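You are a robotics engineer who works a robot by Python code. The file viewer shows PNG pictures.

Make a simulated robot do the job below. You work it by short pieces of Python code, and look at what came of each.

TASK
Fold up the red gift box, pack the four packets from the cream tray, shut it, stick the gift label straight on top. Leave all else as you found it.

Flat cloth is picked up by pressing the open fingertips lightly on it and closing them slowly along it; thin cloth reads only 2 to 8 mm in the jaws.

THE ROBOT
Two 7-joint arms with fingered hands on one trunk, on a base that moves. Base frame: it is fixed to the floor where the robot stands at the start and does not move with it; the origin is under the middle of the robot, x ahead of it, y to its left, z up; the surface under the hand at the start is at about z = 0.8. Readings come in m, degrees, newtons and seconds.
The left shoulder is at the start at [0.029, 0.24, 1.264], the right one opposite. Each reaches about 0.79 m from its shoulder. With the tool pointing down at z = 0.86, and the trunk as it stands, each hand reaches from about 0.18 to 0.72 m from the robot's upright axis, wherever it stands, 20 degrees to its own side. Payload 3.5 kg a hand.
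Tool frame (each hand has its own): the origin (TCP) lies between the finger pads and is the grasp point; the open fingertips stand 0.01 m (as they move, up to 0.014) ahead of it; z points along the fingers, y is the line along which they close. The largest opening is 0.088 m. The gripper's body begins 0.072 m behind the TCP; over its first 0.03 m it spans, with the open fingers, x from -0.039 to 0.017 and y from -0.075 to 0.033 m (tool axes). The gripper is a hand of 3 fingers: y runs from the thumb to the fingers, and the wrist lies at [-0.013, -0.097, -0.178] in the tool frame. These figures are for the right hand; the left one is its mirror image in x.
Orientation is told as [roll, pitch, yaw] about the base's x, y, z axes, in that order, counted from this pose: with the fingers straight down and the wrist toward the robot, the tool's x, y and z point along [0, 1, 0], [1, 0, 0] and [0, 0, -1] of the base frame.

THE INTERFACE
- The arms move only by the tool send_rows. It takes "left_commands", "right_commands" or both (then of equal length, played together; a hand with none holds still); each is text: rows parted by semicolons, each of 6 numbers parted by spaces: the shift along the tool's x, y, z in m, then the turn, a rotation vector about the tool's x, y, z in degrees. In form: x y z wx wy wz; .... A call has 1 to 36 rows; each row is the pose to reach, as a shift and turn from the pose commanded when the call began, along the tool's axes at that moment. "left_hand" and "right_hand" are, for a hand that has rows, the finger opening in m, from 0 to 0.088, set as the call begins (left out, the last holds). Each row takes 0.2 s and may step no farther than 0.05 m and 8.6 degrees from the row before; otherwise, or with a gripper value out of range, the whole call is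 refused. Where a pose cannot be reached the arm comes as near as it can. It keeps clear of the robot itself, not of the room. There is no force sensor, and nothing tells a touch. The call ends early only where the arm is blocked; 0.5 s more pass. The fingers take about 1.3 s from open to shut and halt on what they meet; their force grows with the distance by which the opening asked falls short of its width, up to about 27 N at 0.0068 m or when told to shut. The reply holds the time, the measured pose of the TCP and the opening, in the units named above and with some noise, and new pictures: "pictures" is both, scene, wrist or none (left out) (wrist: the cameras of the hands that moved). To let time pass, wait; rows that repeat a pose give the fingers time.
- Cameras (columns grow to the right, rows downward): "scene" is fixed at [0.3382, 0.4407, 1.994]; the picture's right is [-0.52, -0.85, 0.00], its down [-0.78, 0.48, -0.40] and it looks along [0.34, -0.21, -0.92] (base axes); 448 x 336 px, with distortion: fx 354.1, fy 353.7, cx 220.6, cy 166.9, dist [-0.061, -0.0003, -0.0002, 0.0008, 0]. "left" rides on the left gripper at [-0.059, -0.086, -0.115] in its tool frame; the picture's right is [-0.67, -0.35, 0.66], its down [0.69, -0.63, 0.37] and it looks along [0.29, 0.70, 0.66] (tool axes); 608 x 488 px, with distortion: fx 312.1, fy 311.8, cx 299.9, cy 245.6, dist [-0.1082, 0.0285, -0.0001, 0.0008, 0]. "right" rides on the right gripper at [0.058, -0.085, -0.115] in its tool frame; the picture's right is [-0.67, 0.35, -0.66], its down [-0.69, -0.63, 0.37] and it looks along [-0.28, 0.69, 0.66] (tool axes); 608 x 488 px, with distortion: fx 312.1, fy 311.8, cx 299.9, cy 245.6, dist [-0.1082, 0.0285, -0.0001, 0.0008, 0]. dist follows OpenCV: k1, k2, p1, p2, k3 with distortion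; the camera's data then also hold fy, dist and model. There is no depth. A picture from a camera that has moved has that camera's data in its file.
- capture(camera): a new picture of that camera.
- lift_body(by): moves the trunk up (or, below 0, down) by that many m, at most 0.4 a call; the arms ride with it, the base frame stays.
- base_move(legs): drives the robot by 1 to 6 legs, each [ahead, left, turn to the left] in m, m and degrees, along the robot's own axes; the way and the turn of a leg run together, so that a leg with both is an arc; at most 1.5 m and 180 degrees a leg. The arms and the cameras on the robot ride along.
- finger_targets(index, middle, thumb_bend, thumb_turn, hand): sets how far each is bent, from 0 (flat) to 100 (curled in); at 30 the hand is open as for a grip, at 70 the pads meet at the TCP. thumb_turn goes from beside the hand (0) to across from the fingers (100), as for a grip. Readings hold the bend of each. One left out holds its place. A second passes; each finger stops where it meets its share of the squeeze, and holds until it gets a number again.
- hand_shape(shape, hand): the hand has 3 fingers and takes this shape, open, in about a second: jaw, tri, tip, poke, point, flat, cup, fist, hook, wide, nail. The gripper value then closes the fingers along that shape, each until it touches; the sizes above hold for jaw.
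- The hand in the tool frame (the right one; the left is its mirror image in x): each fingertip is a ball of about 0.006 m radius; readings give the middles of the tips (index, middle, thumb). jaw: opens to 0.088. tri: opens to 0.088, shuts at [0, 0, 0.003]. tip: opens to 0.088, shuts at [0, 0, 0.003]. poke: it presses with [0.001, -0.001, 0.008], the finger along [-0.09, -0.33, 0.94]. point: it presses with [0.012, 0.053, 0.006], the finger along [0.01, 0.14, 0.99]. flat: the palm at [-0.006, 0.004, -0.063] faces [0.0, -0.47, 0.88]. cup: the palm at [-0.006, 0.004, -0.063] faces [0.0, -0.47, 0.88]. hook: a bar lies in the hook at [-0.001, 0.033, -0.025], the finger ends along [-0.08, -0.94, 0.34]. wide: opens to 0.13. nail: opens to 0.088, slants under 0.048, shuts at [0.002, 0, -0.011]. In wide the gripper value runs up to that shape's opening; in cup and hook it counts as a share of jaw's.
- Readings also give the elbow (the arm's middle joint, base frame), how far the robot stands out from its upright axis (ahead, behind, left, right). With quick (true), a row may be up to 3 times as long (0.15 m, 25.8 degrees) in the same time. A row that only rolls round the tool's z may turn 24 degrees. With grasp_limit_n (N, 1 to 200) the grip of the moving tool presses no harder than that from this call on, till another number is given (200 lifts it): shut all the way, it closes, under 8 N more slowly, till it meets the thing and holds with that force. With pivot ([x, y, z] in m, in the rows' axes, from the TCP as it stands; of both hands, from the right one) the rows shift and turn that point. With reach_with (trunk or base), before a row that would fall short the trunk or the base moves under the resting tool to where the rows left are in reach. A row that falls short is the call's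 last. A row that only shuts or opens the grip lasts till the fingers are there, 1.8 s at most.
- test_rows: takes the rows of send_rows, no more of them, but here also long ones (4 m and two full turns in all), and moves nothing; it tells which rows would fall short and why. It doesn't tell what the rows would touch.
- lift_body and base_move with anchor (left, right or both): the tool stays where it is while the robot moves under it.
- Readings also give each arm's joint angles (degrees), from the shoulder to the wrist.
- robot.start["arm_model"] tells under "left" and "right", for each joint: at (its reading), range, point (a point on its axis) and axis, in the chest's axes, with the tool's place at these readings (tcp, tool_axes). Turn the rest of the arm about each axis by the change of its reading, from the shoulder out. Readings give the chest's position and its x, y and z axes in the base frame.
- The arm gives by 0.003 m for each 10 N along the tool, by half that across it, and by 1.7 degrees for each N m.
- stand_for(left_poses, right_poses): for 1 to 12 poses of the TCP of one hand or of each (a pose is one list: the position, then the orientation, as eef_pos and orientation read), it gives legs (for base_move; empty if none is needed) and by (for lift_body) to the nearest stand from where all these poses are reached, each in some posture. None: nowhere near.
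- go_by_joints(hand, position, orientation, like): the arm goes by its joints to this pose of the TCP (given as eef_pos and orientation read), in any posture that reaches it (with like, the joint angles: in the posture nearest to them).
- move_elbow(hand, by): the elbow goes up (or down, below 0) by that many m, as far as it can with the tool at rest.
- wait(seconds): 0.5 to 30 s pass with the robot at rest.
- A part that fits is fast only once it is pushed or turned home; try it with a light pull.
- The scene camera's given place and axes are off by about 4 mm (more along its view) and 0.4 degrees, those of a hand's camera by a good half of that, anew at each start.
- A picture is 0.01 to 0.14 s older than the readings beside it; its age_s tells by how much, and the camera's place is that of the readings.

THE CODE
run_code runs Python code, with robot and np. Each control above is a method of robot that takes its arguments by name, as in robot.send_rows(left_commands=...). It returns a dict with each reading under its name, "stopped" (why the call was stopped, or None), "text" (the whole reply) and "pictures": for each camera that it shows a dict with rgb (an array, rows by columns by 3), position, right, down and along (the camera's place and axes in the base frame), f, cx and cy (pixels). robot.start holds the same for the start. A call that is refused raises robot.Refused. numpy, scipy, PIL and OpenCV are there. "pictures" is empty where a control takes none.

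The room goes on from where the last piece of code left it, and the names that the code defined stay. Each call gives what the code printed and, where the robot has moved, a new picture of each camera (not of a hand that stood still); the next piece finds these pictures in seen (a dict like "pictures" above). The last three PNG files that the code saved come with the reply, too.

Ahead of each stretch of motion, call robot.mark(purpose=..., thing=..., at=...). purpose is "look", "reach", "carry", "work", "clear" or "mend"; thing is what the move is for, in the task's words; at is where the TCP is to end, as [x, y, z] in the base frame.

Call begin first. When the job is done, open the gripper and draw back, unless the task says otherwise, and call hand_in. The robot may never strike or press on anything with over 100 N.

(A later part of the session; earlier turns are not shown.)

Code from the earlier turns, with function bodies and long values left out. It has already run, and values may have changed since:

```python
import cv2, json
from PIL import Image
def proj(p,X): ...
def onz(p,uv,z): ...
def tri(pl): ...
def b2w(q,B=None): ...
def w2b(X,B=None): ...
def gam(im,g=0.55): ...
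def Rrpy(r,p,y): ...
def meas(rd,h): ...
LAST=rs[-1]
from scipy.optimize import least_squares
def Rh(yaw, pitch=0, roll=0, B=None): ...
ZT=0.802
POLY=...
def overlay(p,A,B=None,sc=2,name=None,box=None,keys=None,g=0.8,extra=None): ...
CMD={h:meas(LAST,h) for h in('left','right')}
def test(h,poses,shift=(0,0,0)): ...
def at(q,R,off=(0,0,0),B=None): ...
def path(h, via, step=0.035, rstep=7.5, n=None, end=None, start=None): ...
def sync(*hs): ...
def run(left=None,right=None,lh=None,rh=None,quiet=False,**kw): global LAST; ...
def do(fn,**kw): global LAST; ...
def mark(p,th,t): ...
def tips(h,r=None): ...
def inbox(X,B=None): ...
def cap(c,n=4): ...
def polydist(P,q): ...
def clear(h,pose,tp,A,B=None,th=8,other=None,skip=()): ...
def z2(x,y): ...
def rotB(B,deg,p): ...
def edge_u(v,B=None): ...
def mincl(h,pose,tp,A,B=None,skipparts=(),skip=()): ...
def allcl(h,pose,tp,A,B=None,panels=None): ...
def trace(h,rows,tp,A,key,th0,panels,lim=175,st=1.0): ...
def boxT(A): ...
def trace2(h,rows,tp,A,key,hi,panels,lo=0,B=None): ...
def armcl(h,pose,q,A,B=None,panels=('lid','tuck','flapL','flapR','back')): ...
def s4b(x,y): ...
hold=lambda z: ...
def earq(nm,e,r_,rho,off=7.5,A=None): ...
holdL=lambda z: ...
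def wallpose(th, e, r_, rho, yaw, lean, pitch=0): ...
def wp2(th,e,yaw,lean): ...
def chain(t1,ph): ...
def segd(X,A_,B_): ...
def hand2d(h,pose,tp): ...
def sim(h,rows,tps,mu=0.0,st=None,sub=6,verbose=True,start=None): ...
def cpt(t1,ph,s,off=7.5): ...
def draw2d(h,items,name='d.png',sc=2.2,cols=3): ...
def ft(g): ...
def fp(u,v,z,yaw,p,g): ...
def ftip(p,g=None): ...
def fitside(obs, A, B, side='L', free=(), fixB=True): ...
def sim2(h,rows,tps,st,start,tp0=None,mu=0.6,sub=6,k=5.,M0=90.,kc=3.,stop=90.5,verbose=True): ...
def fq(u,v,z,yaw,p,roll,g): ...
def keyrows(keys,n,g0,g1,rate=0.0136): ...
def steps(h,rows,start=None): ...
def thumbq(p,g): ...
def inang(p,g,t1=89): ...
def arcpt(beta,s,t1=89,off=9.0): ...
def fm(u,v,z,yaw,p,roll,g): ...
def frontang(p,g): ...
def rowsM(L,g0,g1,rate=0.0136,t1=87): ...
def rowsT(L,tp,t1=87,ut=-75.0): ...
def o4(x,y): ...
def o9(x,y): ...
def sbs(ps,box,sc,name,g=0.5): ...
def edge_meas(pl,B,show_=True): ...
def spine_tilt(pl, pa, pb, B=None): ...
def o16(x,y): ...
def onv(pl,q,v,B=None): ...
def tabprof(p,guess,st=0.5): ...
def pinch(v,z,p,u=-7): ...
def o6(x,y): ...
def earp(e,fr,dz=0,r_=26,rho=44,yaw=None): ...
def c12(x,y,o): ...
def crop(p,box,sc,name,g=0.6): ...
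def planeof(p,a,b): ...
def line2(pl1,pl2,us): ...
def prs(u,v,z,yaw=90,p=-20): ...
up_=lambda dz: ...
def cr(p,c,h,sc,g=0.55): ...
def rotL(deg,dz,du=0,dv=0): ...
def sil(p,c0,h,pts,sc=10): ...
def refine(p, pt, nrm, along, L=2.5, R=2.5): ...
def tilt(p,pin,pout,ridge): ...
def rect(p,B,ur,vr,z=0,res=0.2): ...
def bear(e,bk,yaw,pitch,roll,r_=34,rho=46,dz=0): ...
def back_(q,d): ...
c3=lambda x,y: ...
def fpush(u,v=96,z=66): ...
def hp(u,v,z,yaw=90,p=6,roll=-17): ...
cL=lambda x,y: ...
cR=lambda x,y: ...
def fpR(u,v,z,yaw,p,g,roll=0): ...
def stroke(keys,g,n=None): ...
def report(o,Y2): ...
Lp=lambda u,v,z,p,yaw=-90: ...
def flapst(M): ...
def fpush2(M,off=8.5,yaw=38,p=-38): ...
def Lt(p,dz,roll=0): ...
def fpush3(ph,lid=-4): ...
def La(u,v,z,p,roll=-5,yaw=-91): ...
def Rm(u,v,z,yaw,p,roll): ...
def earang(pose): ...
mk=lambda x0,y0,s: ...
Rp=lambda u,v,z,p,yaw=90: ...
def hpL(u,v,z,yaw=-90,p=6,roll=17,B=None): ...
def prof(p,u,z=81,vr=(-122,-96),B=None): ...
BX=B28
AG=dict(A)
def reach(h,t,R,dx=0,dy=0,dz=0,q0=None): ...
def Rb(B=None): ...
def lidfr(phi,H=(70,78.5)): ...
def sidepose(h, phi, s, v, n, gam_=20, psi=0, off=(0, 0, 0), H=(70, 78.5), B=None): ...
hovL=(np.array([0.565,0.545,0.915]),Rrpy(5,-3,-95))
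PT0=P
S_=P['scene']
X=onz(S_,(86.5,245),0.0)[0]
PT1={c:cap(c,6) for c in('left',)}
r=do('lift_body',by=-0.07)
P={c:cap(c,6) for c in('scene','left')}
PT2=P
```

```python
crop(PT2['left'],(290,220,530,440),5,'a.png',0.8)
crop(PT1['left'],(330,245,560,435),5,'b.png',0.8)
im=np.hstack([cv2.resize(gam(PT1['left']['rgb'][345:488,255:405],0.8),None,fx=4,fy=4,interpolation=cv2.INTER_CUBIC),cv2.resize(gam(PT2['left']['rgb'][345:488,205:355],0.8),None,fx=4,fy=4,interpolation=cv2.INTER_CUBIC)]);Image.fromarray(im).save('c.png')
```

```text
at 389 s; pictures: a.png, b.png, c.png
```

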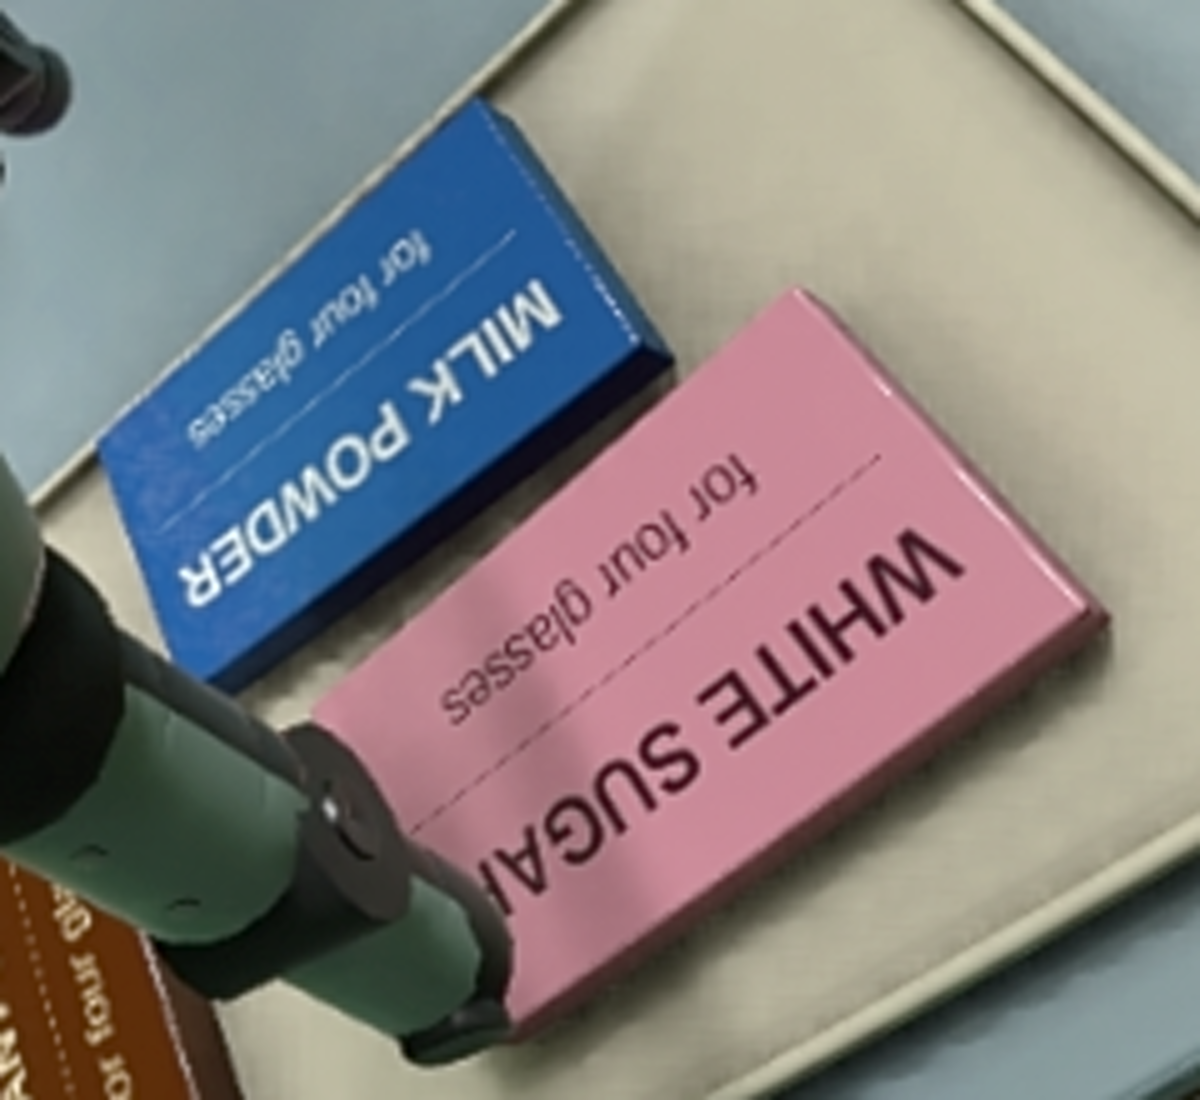

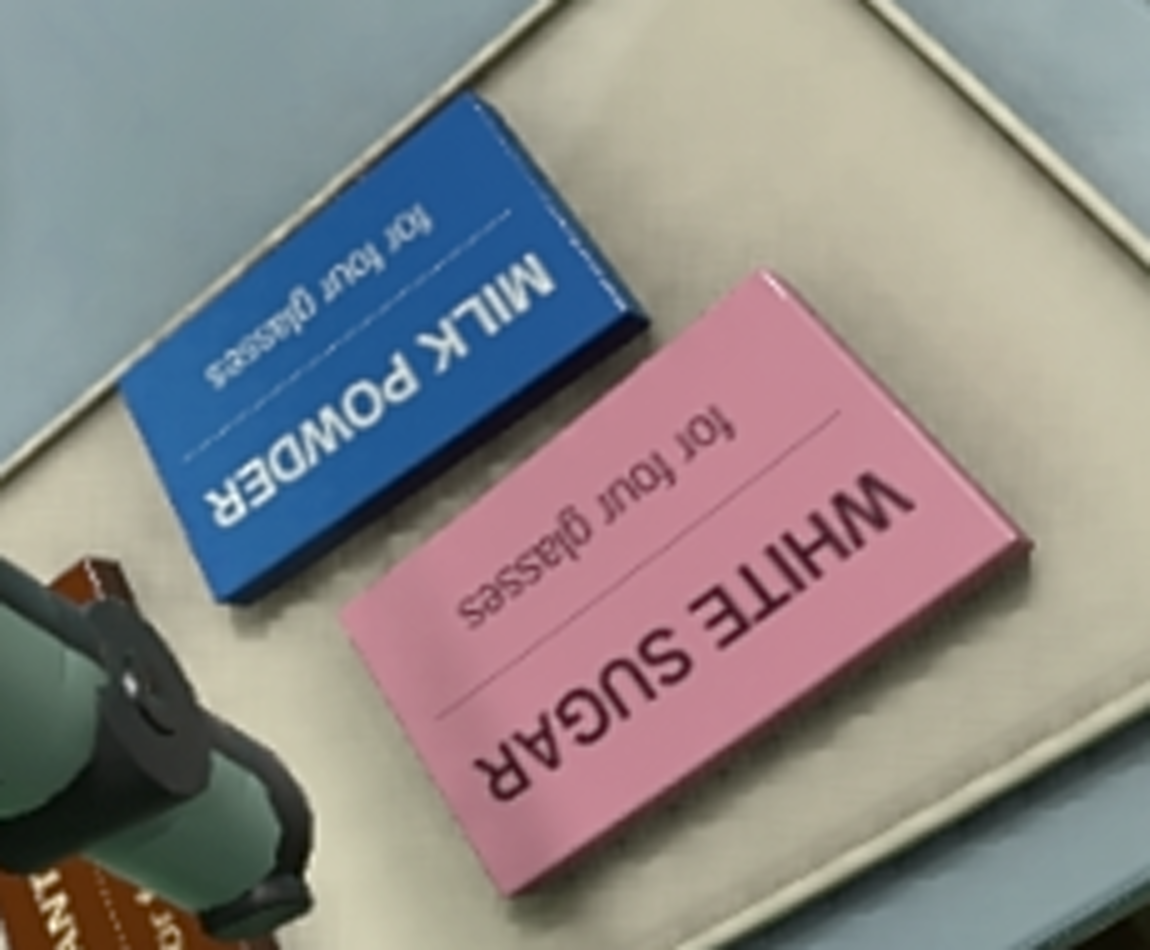

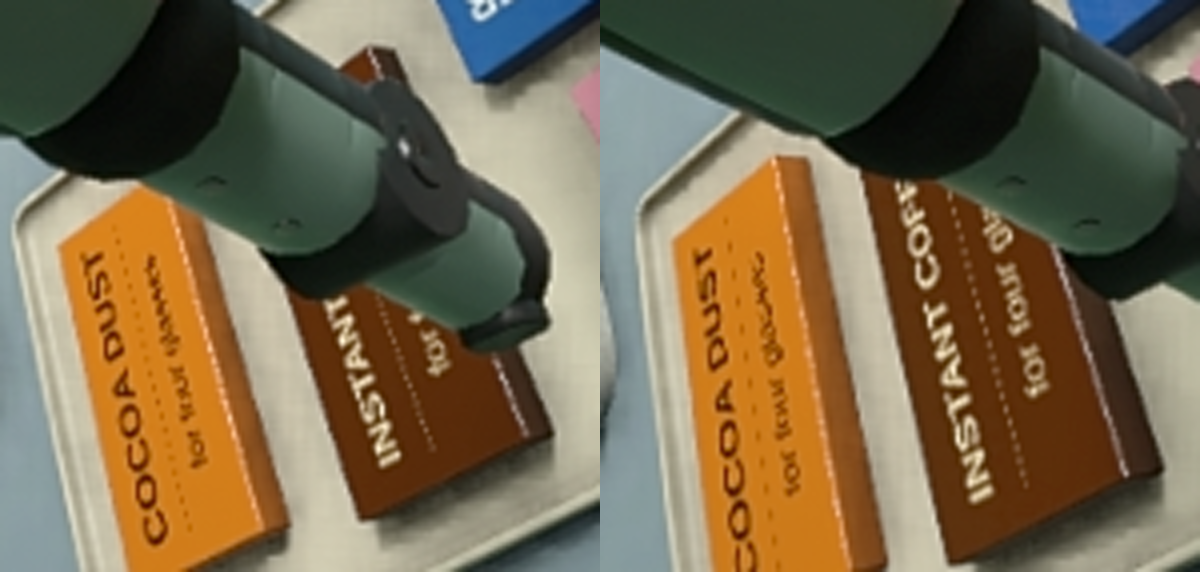

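```python
a_,b_=mk(290,220,5),mk(330,245,5);c1=mk(255,345,4);c2=lambda x,y:mk(205,345,4)(x-600,y);s_=mk(105,180,9)
L1,L2=PT1['left'],PT2['left'];S0=PT2['scene']
# corner (sa,sb,top): a along the length, b across
OB={'pink':[(L2,a_(796,288),(-1,-1,1)),(L2,a_(1090,608),(-1,1,1)),(L2,a_(1112,616),(-1,1,0)),(L1,b_(762,268),(-1,-1,1)),(L1,b_(1020,538),(-1,1,1)),(L1,b_(1033,545),(-1,1,0)),(L1,b_(338,616),(1,-1,1)),(L1,b_(502,893),(1,1,1))],
'blue':[(L2,a_(477,97),(-1,-1,1)),(L2,a_(640,347),(-1,1,1)),(L2,a_(676,358),(-1,1,0)),(L2,a_(513,120),(-1,-1,0)),(L2,a_(96,441),(1,-1,1)),(L1,b_(470,92),(-1,-1,1)),(L1,b_(628,312),(-1,1,1)),(L1,b_(650,322),(-1,1,0)),(L1,b_(118,382),(1,-1,1)),(L1,b_(220,603),(1,1,1)),(L1,b_(243,603),(1,1,0))],
'brown':[(L1,c1(370,46),(-1,-1,1)),(L1,c1(393,48),(-1,-1,0)),(L1,c1(531,437),(1,-1,1)),(L1,c1(553,432),(1,-1,0)),(L1,c1(363,521),(1,1,1)),(L2,c2(1127,477),(1,-1,1)),(L2,c2(1164,470),(1,-1,0)),(L2,c2(950,565),(1,1,1))],
'orange':[(L1,c1(58,245),(-1,1,1)),(L1,c1(268,531),(1,-1,1)),(L1,c1(290,525),(1,-1,0)),(L2,c2(673,240),(-1,1,1)),(L2,c2(776,156),(-1,-1,1)),(L2,c2(807,157),(-1,-1,0))]}
init={'pink':(0.581,0.55,-5.6),'blue':(0.594,0.481,-9.6),'brown':(0.701,0.516,80.3),'orange':(0.785,0.495,81.2)}
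def pkc(x,dim,k,c):
    a=np.radians(x[2]);ea=np.array([np.cos(a),np.sin(a),0]);eb=np.array([-np.sin(a),np.cos(a),0])*(1 if k in('pink','blue') else -1)
    return np.array([x[0],x[1],dim[3]])+ea*c[0]*dim[0]/2+eb*c[1]*dim[1]/2+[0,0,dim[2]*c[2]]
SC={'pink':[((452,667),(1,-1,1)),((310,732),(1,1,1))],'blue':[((608,543),(1,-1,1)),((468,594),(1,1,1))],'brown':[((466,380),(-1,1,1)),((215,474),(1,1,1))],'orange':[((413,170),(-1,1,1)),((170,264),(1,1,1))]}
ks=list(OB)
def f(x):
    dim=x[:4]/1000;o=[]
    for i,k in enumerate(ks):
        y=x[4+3*i:7+3*i]*[.001,.001,1]
        for p,px,c in OB[k]: o+=list(proj(p,pkc(y,dim,k,c)[None])[0]-px)
        for px,c in SC[k]: o+=list((proj(S0,pkc(y,dim,k,c)[None])[0]-s_(*px))*2)
    return np.array(o)
x0=np.r_[97,53,15,803,np.concatenate([np.array(init[k])*[1000,1000,1] for k in ks])]
s=least_squares(f,x0,loss='soft_l1');print(s.x[:4].round(1),np.abs(s.fun).max(),np.abs(s.fun).mean())
PKS={k:s.x[4+3*i:7+3*i]*[.001,.001,1] for i,k in enumerate(ks)};PD=s.x[:4]/1000;print(PKS)
print('rim',tri([L1,L2],[(945/2-.25,436/2-.25),(888/2-.25,370/2-.25)]) if 'p' else 0)
```

```text
[100.8  54.6  10.4 800.4] 1.6931440853118147 0.5829677333325101
{'pink': array([ 0.582 ,  0.5499, -5.7045]), 'blue': array([ 0.5953,  0.4803, -9.9639]), 'brown': array([ 0.7052,  0.5152, 80.6641]), 'orange': array([ 0.7898,  0.4938, 81.5929])}
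Traceback (most recent call last):
  File "code299", line 24, in <module>
    print('rim',tri([L1,L2],[(945/2-.25,436/2-.25),(888/2-.25,370/2-.25)]) if 'p' else 0)
                ~~~^^^^^^^^^^^^^^^^^^^^^^^^^^^^^^^^^^^^^^^^^^^^^^^^^^^^^^^
TypeError: tri() takes 1 positional argument but 2 were given
at 389 s; pictures: none, as the robot has not moved
```

```python
print('rim corner',tri([(L1,z2(945,438)),(L2,z2(888,372))]))
L0=PT0['left']
im,us,vs=rect(L0,dict(c=np.array([0.56,0.47]),a=0.),(-100,60),(-50,40),4,0.2)
ims=[im[::-1,::-1]]
for p in(L1,L2): ims.append(rect(p,dict(c=np.array([0.56,0.47]),a=0.),(-100,60),(-50,40),4,0.2)[0][::-1,::-1])
Image.fromarray(np.hstack(ims)).save('a.png');print(L0['position'],L1['position'],L2['position'])
```

```text
rim corner (array([0.4764, 0.4577, 0.7909]), [np.float64(1.1), np.float64(1.3)])
[0.46   0.4872 1.0898] [0.5137 0.6368 1.0889] [0.5139 0.637  1.0207]
at 389 s; pictures: a.png
```

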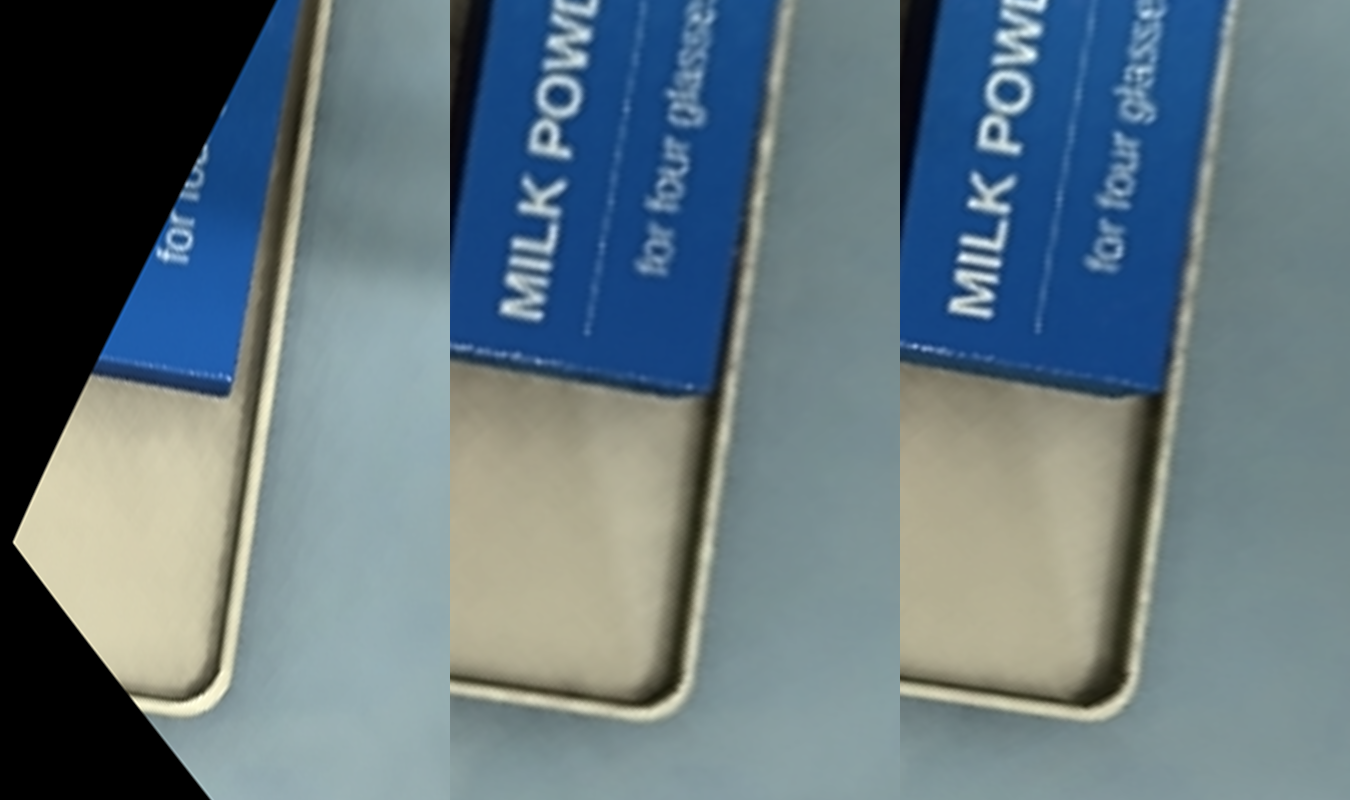

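```python
mark('reach','pink packet',[0.582,0.55,0.81])
r=do('hand_shape',shape='wide',hand='left');print(r['left_fingertips'],r['left_finger_gap'])
ROLL=6
def Gp(k,z,da=0,p=0): x=PKS[k];return (np.array([x[0],x[1],z]),Rrpy(ROLL,p,x[2]+da))
rows=path('left',[(np.array([0.578,0.548,0.885]),Rrpy(ROLL,-1,-45)),Gp('pink',0.84)],step=0.02,rstep=8.3)
print(len(rows),test('left',rows+[Gp('pink',0.808)]))
r=run(left=rows,lh=0.114)
print(tips('left'))
P={c:cap(c,6) for c in('left',)}
def pkov(p,name='l.png',keys=None,sc=2):
    im=cv2.resize(gam(p['rgb'],0.85),None,fx=sc,fy=sc,interpolation=cv2.INTER_CUBIC)
    for k in keys or PKS:
        for t in(0,1):
            X=np.array([pkc(PKS[k],PD,k,(a,b,t)) for a,b in((-1,-1),(1,-1),(1,1),(-1,1))]);X=np.vstack([X[i]+np.linspace(0,1,8)[:,None]*(X[(i+1)%4]-X[i]) for i in range(4)])
            if ((X-p['position'])@p['along']).min()>0.02: cv2.polylines(im,[np.round((proj(p,X)+.5)*sc-.5).astype(np.int32)],True,(0,255,0) if t else (255,255,0),1)
    Image.fromarray(im).save(name)
pkov(P['left'])
```

```text
[[-0.0052, 0.069, -0.0121], [0.0092, 0.0699, -0.0098], [-0.0007, -0.0699, -0.0122]] 0.128
11 ['every row is in reach']
{"left joints allow a turn about the tool's z of": [260.0, -160.0]}
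left pos [0.5839 0.5506 0.8414] box [ 51.5 387.1  39.4] rpy [6.0, -0.1, -5.7] err mm [1.9 0.7 1.4] deg [-0.  -0.1  0. ] gap 0.1147 bend [22.0, 21.0, 0.0, 100.0]
   tips [[-5.1, 62.6, -6.0], [9.5, 63.3, -3.9], [-0.7, -62.9, -6.0]] q [16.2, 63.3, -25.0, 106.9, 54.6, -65.0, 49.6]
[[0.6456 0.5387 0.8469]
 [0.6478 0.5533 0.8464]
 [0.5212 0.5555 0.8472]]
at 393 s; pictures: scene, left, l.png
```

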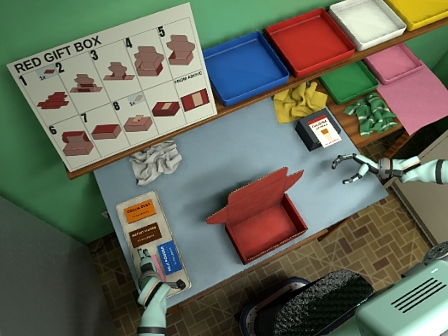

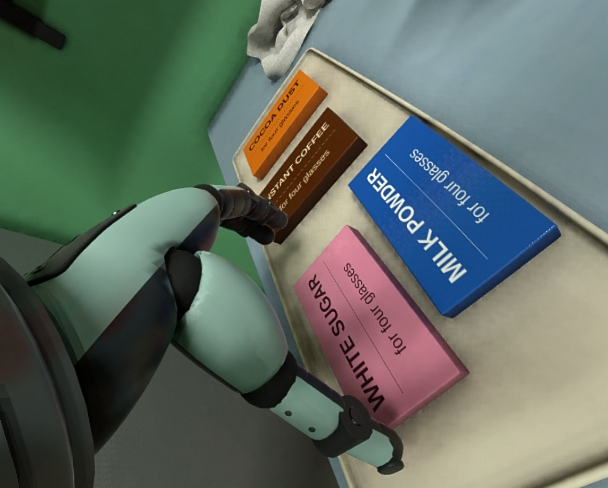

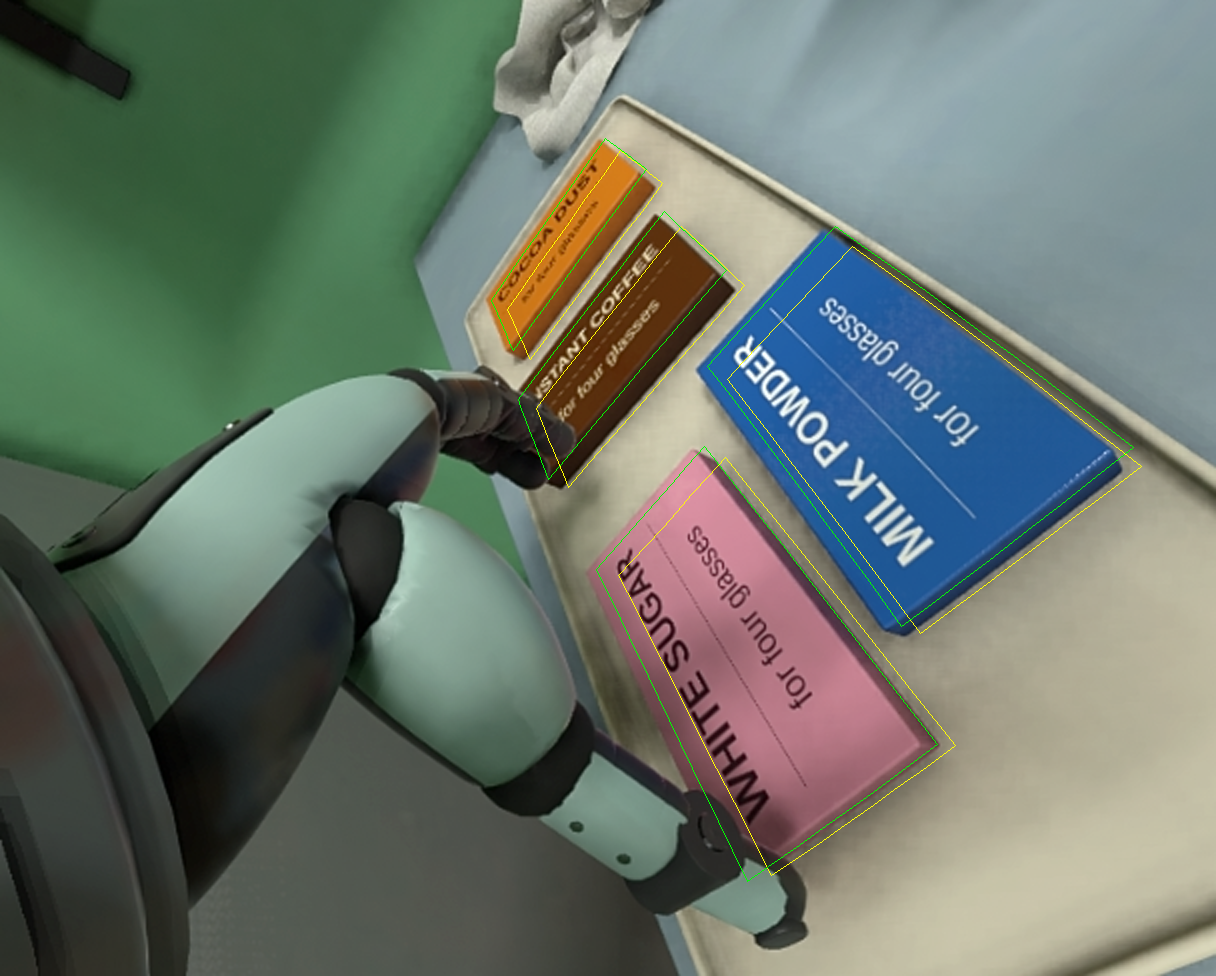

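```python
L3=P['left']
OB['blue']+=[(L3,z2(*q),c) for q,c in(((822,232),(1,-1,1)),((1113,451),(-1,-1,1)),((886,627),(-1,1,1)),((697,368),(1,1,1)),((905,635),(-1,1,0)),((1122,466),(-1,-1,0)))]
OB['pink']+=[(L3,z2(*q),c) for q,c in(((693,449),(1,-1,1)),((920,745),(-1,-1,1)),((938,745),(-1,-1,0)),((588,569),(1,1,1)))]
OB['brown']+=[(L3,z2(*q),c) for q,c in(((655,214),(-1,1,1)),((722,275),(-1,-1,1)),((735,288),(-1,-1,0)))]
OB['orange']+=[(L3,z2(*q),c) for q,c in(((598,142),(-1,1,1)),((642,176),(-1,-1,1)),((486,298),(1,1,1)),((508,349),(1,-1,1)))]
s=least_squares(f,s.x,loss='soft_l1');print(s.x[:4].round(1),np.abs(s.fun).max(),np.abs(s.fun).mean())
PKS={k:s.x[4+3*i:7+3*i]*[.001,.001,1] for i,k in enumerate(ks)};PD=s.x[:4]/1000;print(PKS)
pkov(L3)
```

```text
[ 98.8  53.7   9.8 804.9] 3.152929493924262 0.8355780855364293
{'pink': array([ 0.5816,  0.5512, -5.5621]), 'blue': array([ 0.5949,  0.483 , -9.8561]), 'brown': array([ 0.7022,  0.5171, 80.743 ]), 'orange': array([ 0.786 ,  0.4958, 80.9249])}
at 393 s; pictures: l.png
```

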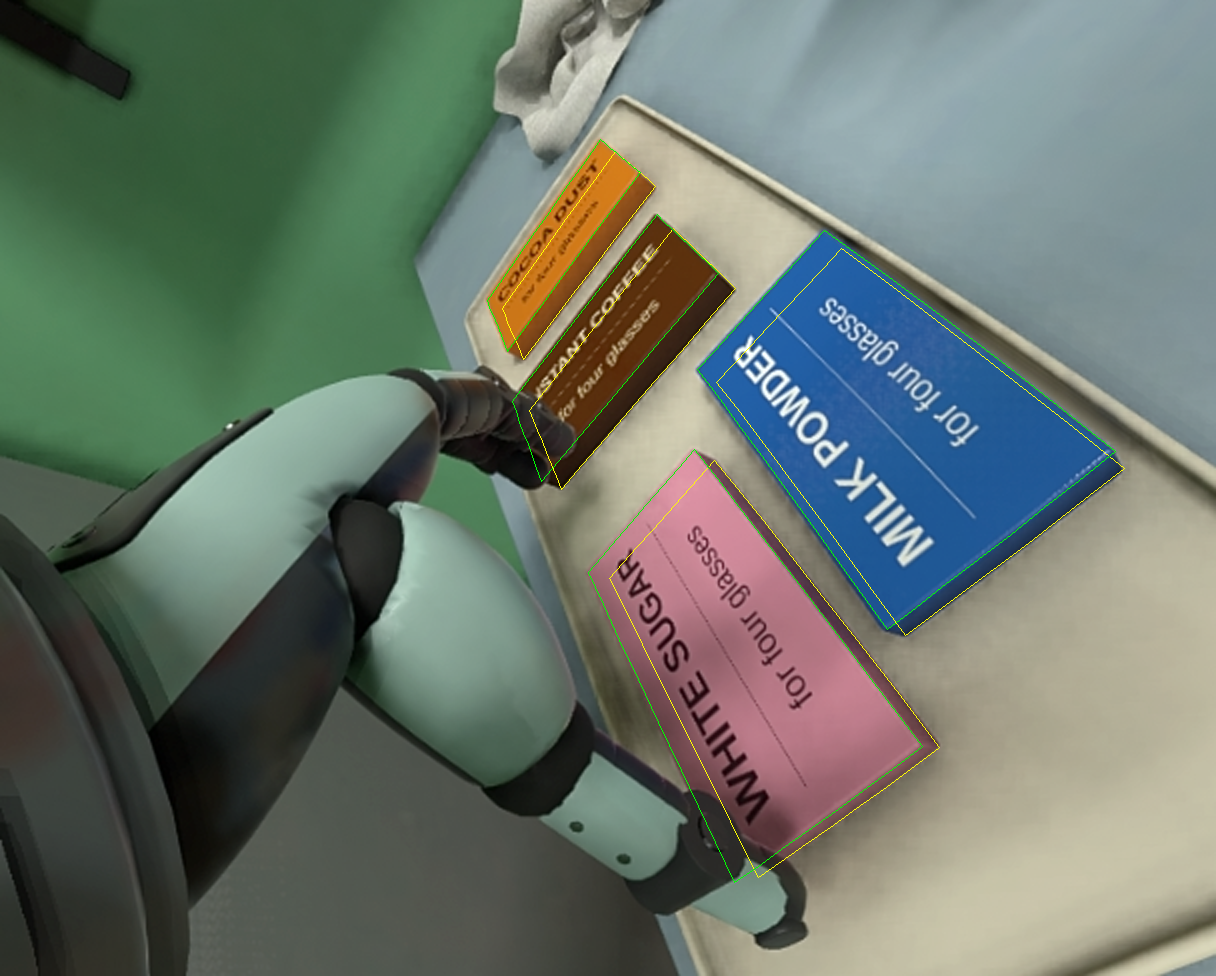

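```python
bias=np.array([0.0016,0.0005,0.0])
def Gp(k,z,da=0,p=0): x=PKS[k];return (np.array([x[0],x[1],z])-bias,Rrpy(ROLL,p,x[2]+da))
rows=[Gp('pink',z) for z in(0.826,0.815,0.8082)]
mark('reach','pink packet',rows[-1][0])
r=run(left=rows)
print(tips('left'))
r=run(left=[rows[-1]],lh=0.0,grasp_limit_n=12)
print(tips('left'))
P={c:cap(c,4) for c in('left',)};pkov(P['left'])
```

```text
{"left joints allow a turn about the tool's z of": [260.0, -160.0]}
left pos [0.5809 0.5493 0.8088] box [ 48.6 385.6   6.8] rpy [6.0, -0.1, -5.8] err mm [ 0.9 -1.4  0.6] deg [-0.  -0.1 -0.2] gap 0.1147 bend [22.0, 21.0, 0.0, 100.0]
   tips [[-5.1, 62.6, -6.0], [9.5, 63.3, -3.9], [-0.7, -62.9, -6.0]] q [14.8, 60.0, -26.5, 103.5, 49.8, -61.0, 47.7]
[[0.6426 0.5373 0.8143]
 [0.6448 0.5519 0.8138]
 [0.5182 0.5543 0.8146]]
{"left joints allow a turn about the tool's z of": [260.0, -160.0]}
left pos [0.5816 0.5475 0.8103] box [ 49.4 383.9   8.3] rpy [6.2, -0.9, -5.8] err mm [ 1.6 -3.2  2.1] deg [ 0.1 -0.9 -0.2] gap 0.0995 bend [27.0, 28.0, 0.0, 98.0]
   tips [[-4.9, 55.0, -1.5], [9.8, 54.1, 1.9], [-0.1, -59.0, -3.3]] q [14.6, 60.1, -26.3, 103.8, 49.4, -60.7, 47.8]
[[0.6358 0.5369 0.8121]
 [0.6364 0.5519 0.8103]
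 [0.5228 0.553  0.8126]]
at 395 s; pictures: scene, left, l.png
```

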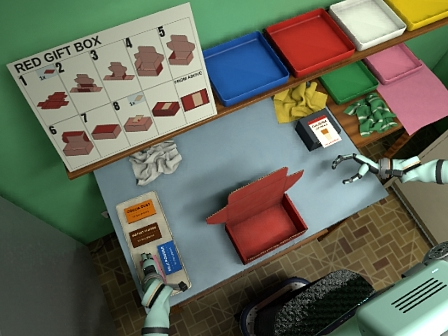

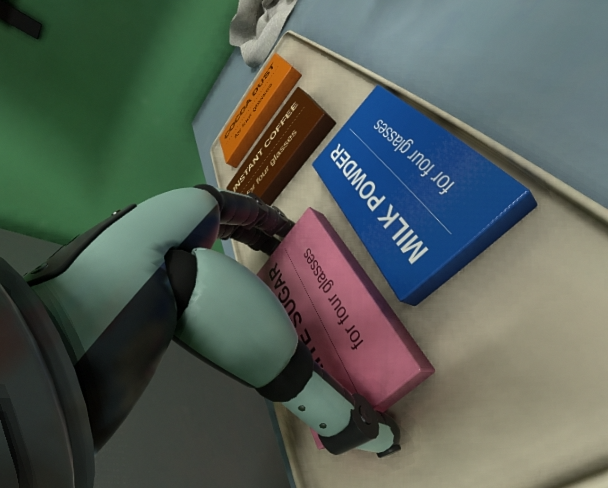

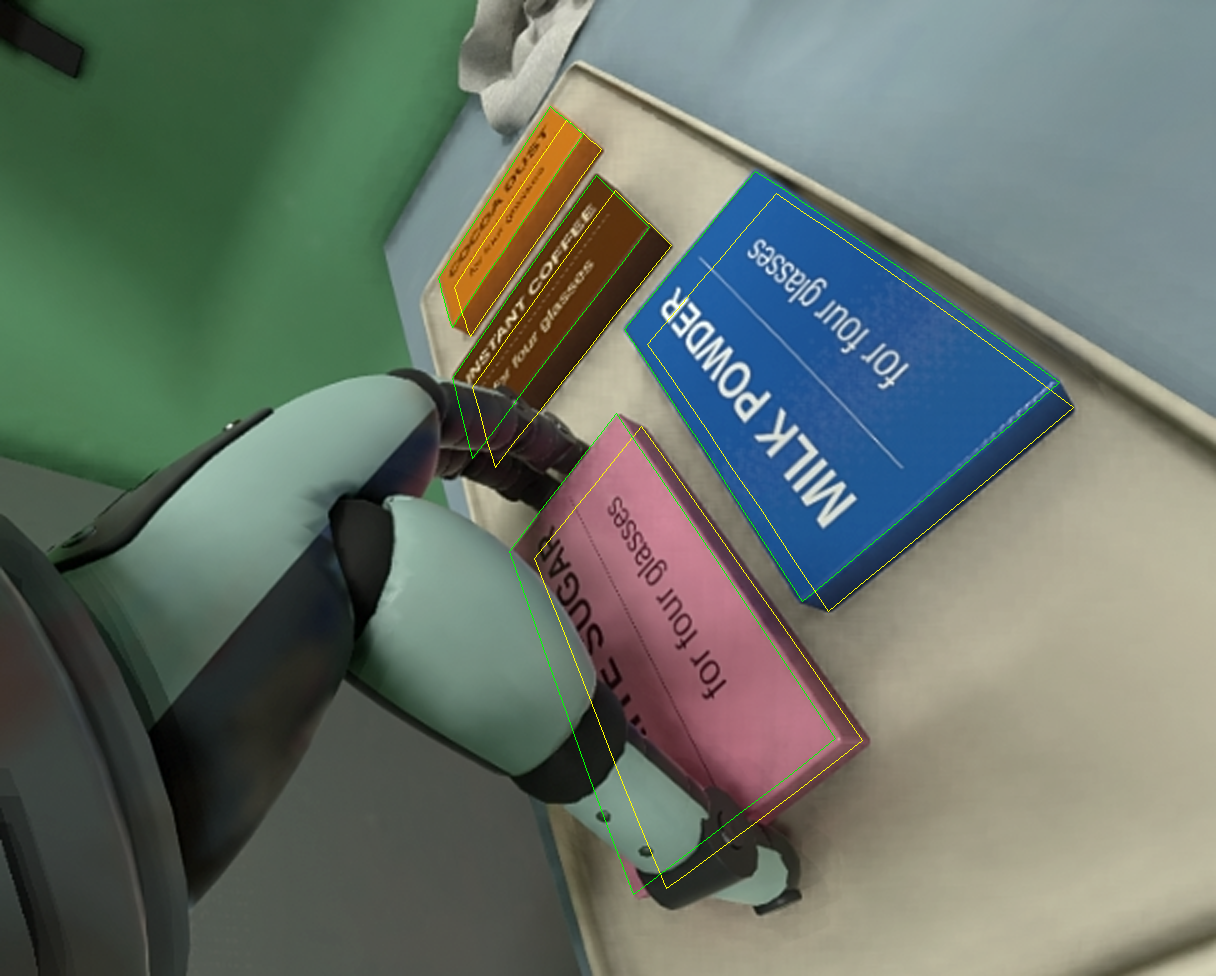

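```python
gpose=meas(LAST,'left')
x=PKS['pink'];pk_tool=gpose[1].T@(np.array([x[0]-0.002,x[1]-0.001,PD[3]+PD[2]/2])-gpose[0]);print(pk_tool*1000)
UC,VC=3,0
tpW=np.array(LAST['left_fingertips'])*1000
def Bp(z,yaw=-90,u=UC,v=VC,p=0,off=(0,0,0)): return at((u,v,z),Rh(yaw,p,ROLL),off)
tpWo=np.array([[-5.1,62.6,-6],[9.5,63.3,-3.9],[-0.7,-62.9,-6]])
for z in(110,60,17,7): print(z,clear('left',Bp(z),tpWo,AG,BX,th=15,skip=('base',)))
rows=[Gp('pink',z) for z in(0.815,0.826,0.84)]
mark('carry','pink packet',Bp(7)[0])
r=run(left=rows)
P={c:cap(c,4) for c in('left',)};pkov(P['left'])
```

```text
[ 2.3887 -2.259   0.7849]
110 []
60 []
17 []
7 [(8, 'index', 'table'), (8, 'middle', 'table'), (9, 'thumb', 'table')]
{"left joints allow a turn about the tool's z of": [260.0, -160.0]}
left pos [0.5818 0.5486 0.838 ] box [ 49.5 385.   36. ] rpy [6.1, -0.2, -5.9] err mm [ 1.8 -2.1 -2. ] deg [ 0.1 -0.2 -0.3] gap 0.0957 bend [28.0, 28.0, 19.0, 97.0]
   tips [[-5.2, 53.8, -0.2], [8.9, 53.2, 1.7], [-0.7, -55.0, -1.2]] q [15.6, 63.2, -24.9, 107.3, 54.1, -64.8, 49.8]
at 396 s; pictures: scene, left, l.png
```

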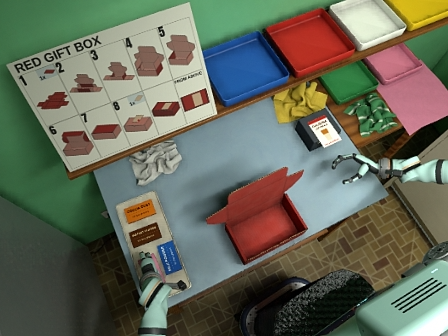

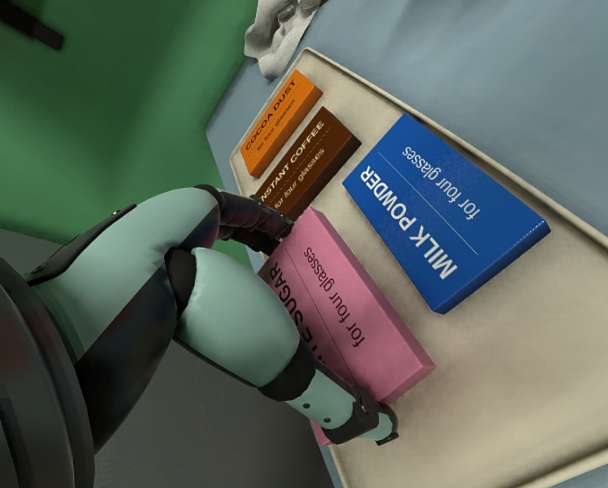

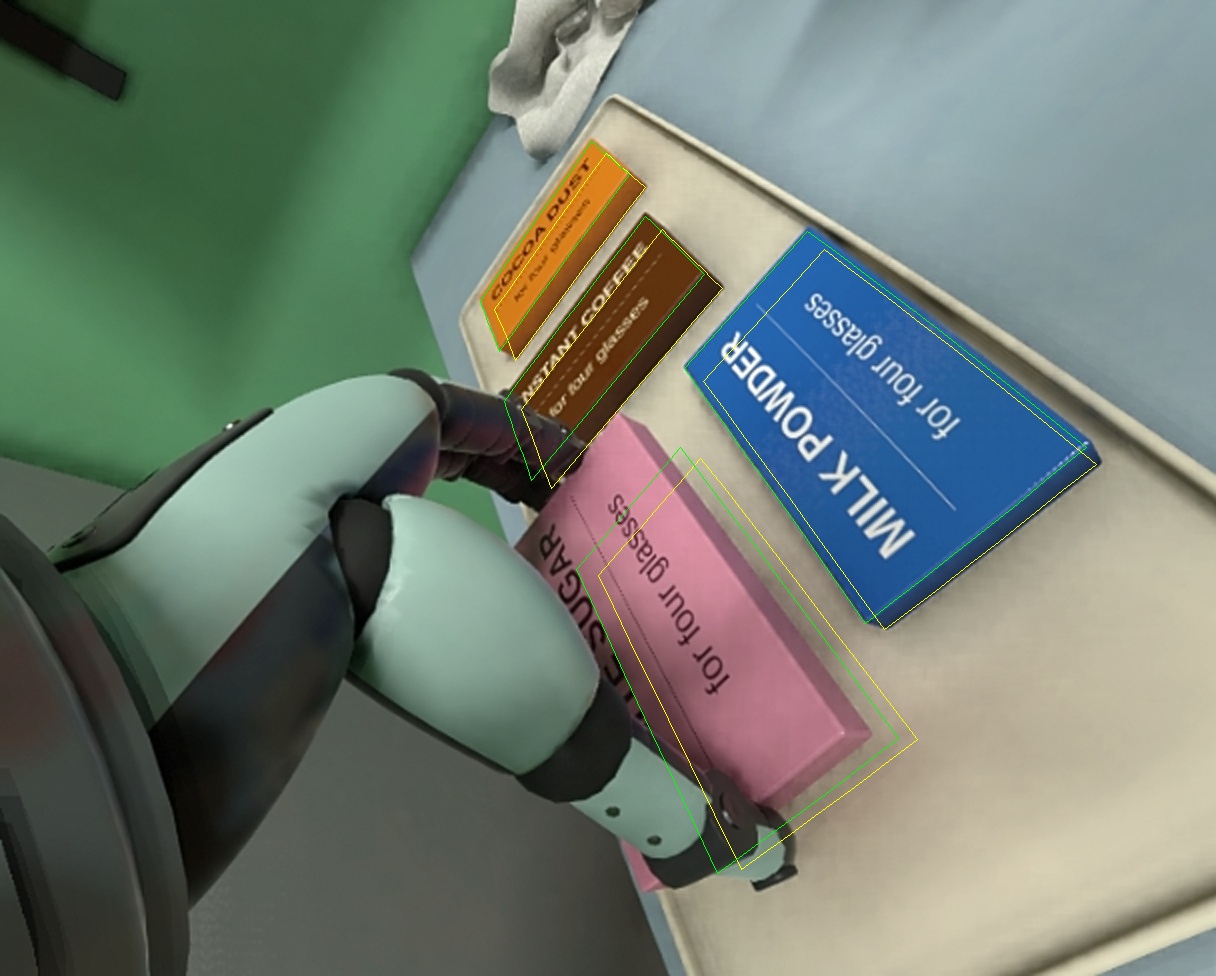

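```python
def pkclear(pose,half,off=(0,0,0)):
    g=np.array([(a,b,c) for a in np.linspace(-1,1,7) for b in np.linspace(-1,1,7) for c in(-1,1)])*half+off
    X=g@pose[1].T+pose[0];T=boxT(AG);q=w2b(X,BX)-[0,0,ZT];b=(999,)
    for pn in POLY:
        if pn=='base': continue
        Ti=np.linalg.inv(T[pn]);d=polydist(POLY[pn],(q@Ti[:3,:3].T+Ti[:3,3])*1000).min()
        if d<b[0]: b=(round(float(d)),pn)
    return b
def carry(end_yaw,zend,tp,half,v1=None,y0=-6,u=UC,v=VC):
    ye=end_yaw+np.degrees(BX['a']);Y=lambda f:y0+(ye-y0)*f
    via=(v1 or [])+[(np.array([0.535,0.44,0.895]),Rrpy(ROLL,0,Y(0.33))),(np.array([0.505,0.32,0.918]),Rrpy(ROLL,0,Y(0.68))),(b2w([u/1000-0.003,v/1000+0.04,ZT+0.108]),Rrpy(ROLL,0,Y(0.94))),Bp(70,end_yaw,u,v+4),Bp(zend,end_yaw,u,v)]
    rows=path('left',via,step=0.04,rstep=8.3,end=0.008)
    for p in rows:
        c=[x for x in clear('left',p,tp,AG,BX,th=12,skip=('base',)) if x[2]!='table'];k=pkclear(p,half)
        if c or k[0]<15: print(inbox(p[0]),c,k)
    print(len(rows),test('left',rows));return rows
halfL=np.array([.027,.05,.005])
rows=carry(-90,7.0,tpW,halfL)
```

```text
15 ['every row is in reach']
at 396 s; pictures: scene
```

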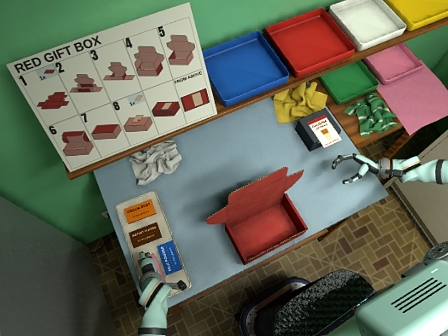

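```python
rows=carry(-90,8.5,tpW,halfL)
mark('carry','pink packet',rows[-1][0])
r=run(left=rows)
print(inbox(tips('left')))
P={c:cap(c,4) for c in('scene','left')}
overlay(P['left'],AG,BX,2,'l.png',g=0.8)
```

```text
15 ['every row is in reach']
{"left joints allow a turn about the tool's z of": [230.0, -100.0]}
left pos [0.5068 0.1662 0.811 ] box [ 0.8 -1.6  9. ] rpy [6.0, -0.1, -94.0] err mm [-2.3 -1.5  0.5] deg [-0.1  0.  -0.1] gap 0.0938 bend [28.0, 28.0, 20.0, 97.0]
   tips [[-5.2, 53.4, 0.2], [8.9, 52.6, 3.6], [-0.5, -55.0, -1.0]] q [43.6, 28.6, -55.6, 97.9, 81.5, -69.3, -16.2]
[[ -4.5 -55.    8.4]
 [  9.9 -54.3   6.4]
 [  0.3  53.4   9.8]]
at 400 s; pictures: scene, left, l.png
```

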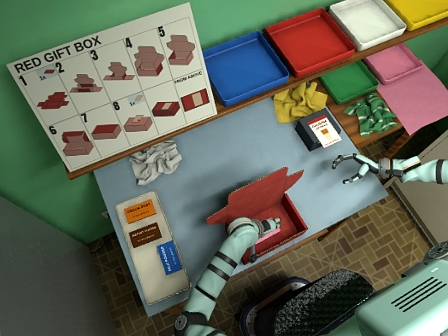

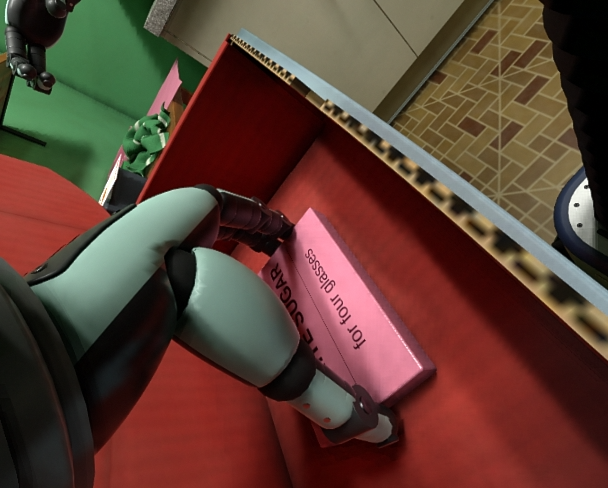

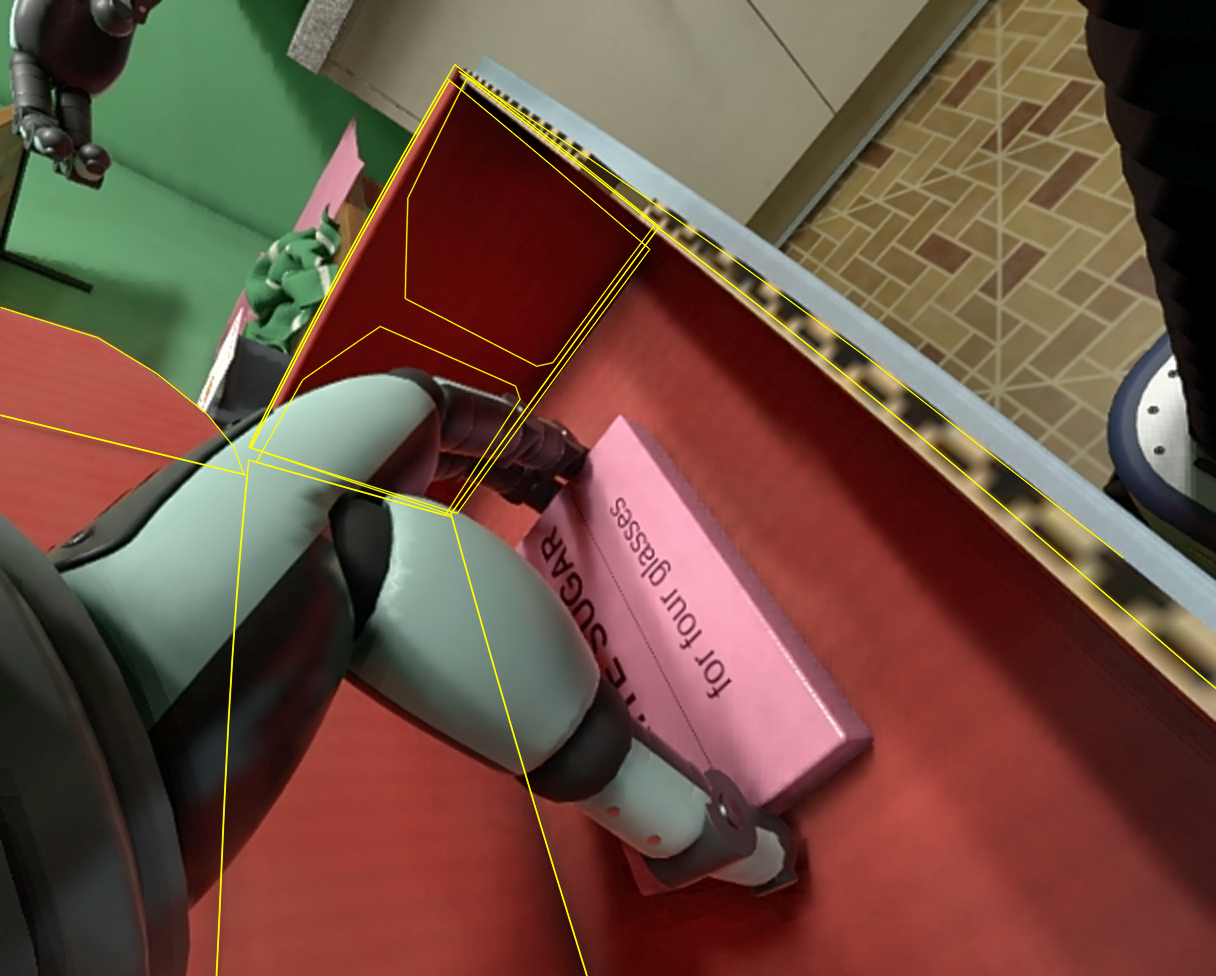

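```python
def back_to(k,yaw0,tp,zh=0.835,da=0,p=0):
    ye=yaw0+np.degrees(BX['a']);y0=PKS[k][2]+da;Y=lambda f:y0+(ye-y0)*f
    c=inbox(CMD['left'][0]);g=Gp(k,zh,da,p)
    via=[Bp(max(65,c[2]+35),yaw0,c[0],c[1]+3),(b2w([UC/1000-0.003,0.04,ZT+0.104]),Rrpy(ROLL,0,Y(0.94))),(np.array([0.505,0.32,0.912]),Rrpy(ROLL,0,Y(0.66))),
         (np.array([0.5*(0.505+g[0][0]),0.43,0.885]),Rrpy(ROLL,p*0.6,Y(0.25))),g]
    rows=path('left',via,step=0.042,rstep=8.3,end=0.015)
    for q in rows:
        c=[x for x in clear('left',q,tp,AG,BX,th=12,skip=('base',)) if x[2]!='table']
        if c: print(inbox(q[0]),c)
    print(len(rows),test('left',rows));return rows
bias=np.array([0.0008,-0.001,0.0])
rows=back_to('blue',-90,tpWo)
mark('clear','pink packet',CMD['left'][0])
r=run(left=[CMD['left']],lh=0.113,quiet=True)
mark('reach','blue packet',Gp('blue',0.808)[0])
r=run(left=rows)
print(tips('left'))
P={c:cap(c,4) for c in('scene','left')};pkov(P['left'],keys=['blue','brown','orange'])
overlay(P['scene'],AG,BX,4,'s.png',(190,100,420,336))
```

```text
13 ['every row is in reach']
{"left joints allow a turn about the tool's z of": [230.0, -100.0]}
{"left joints allow a turn about the tool's z of": [270.0, -140.0]}
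left pos [0.5967 0.48   0.8336] box [ 69.1 317.6  31.6] rpy [5.9, 0.2, -10.2] err mm [ 2.6 -4.  -1.4] deg [-0.1  0.2 -0.3] gap 0.1136 bend [22.0, 22.0, 0.0, 100.0]
   tips [[-4.4, 61.7, -6.4], [9.0, 63.0, -4.0], [-0.2, -62.4, -5.8]] q [22.9, 55.4, -31.0, 107.5, 51.7, -71.9, 52.7]
[[0.6566 0.4641 0.8393]
 [0.6602 0.4772 0.8383]
 [0.5352 0.4903 0.8396]]
at 404 s; pictures: scene, left, l.png, s.png
```

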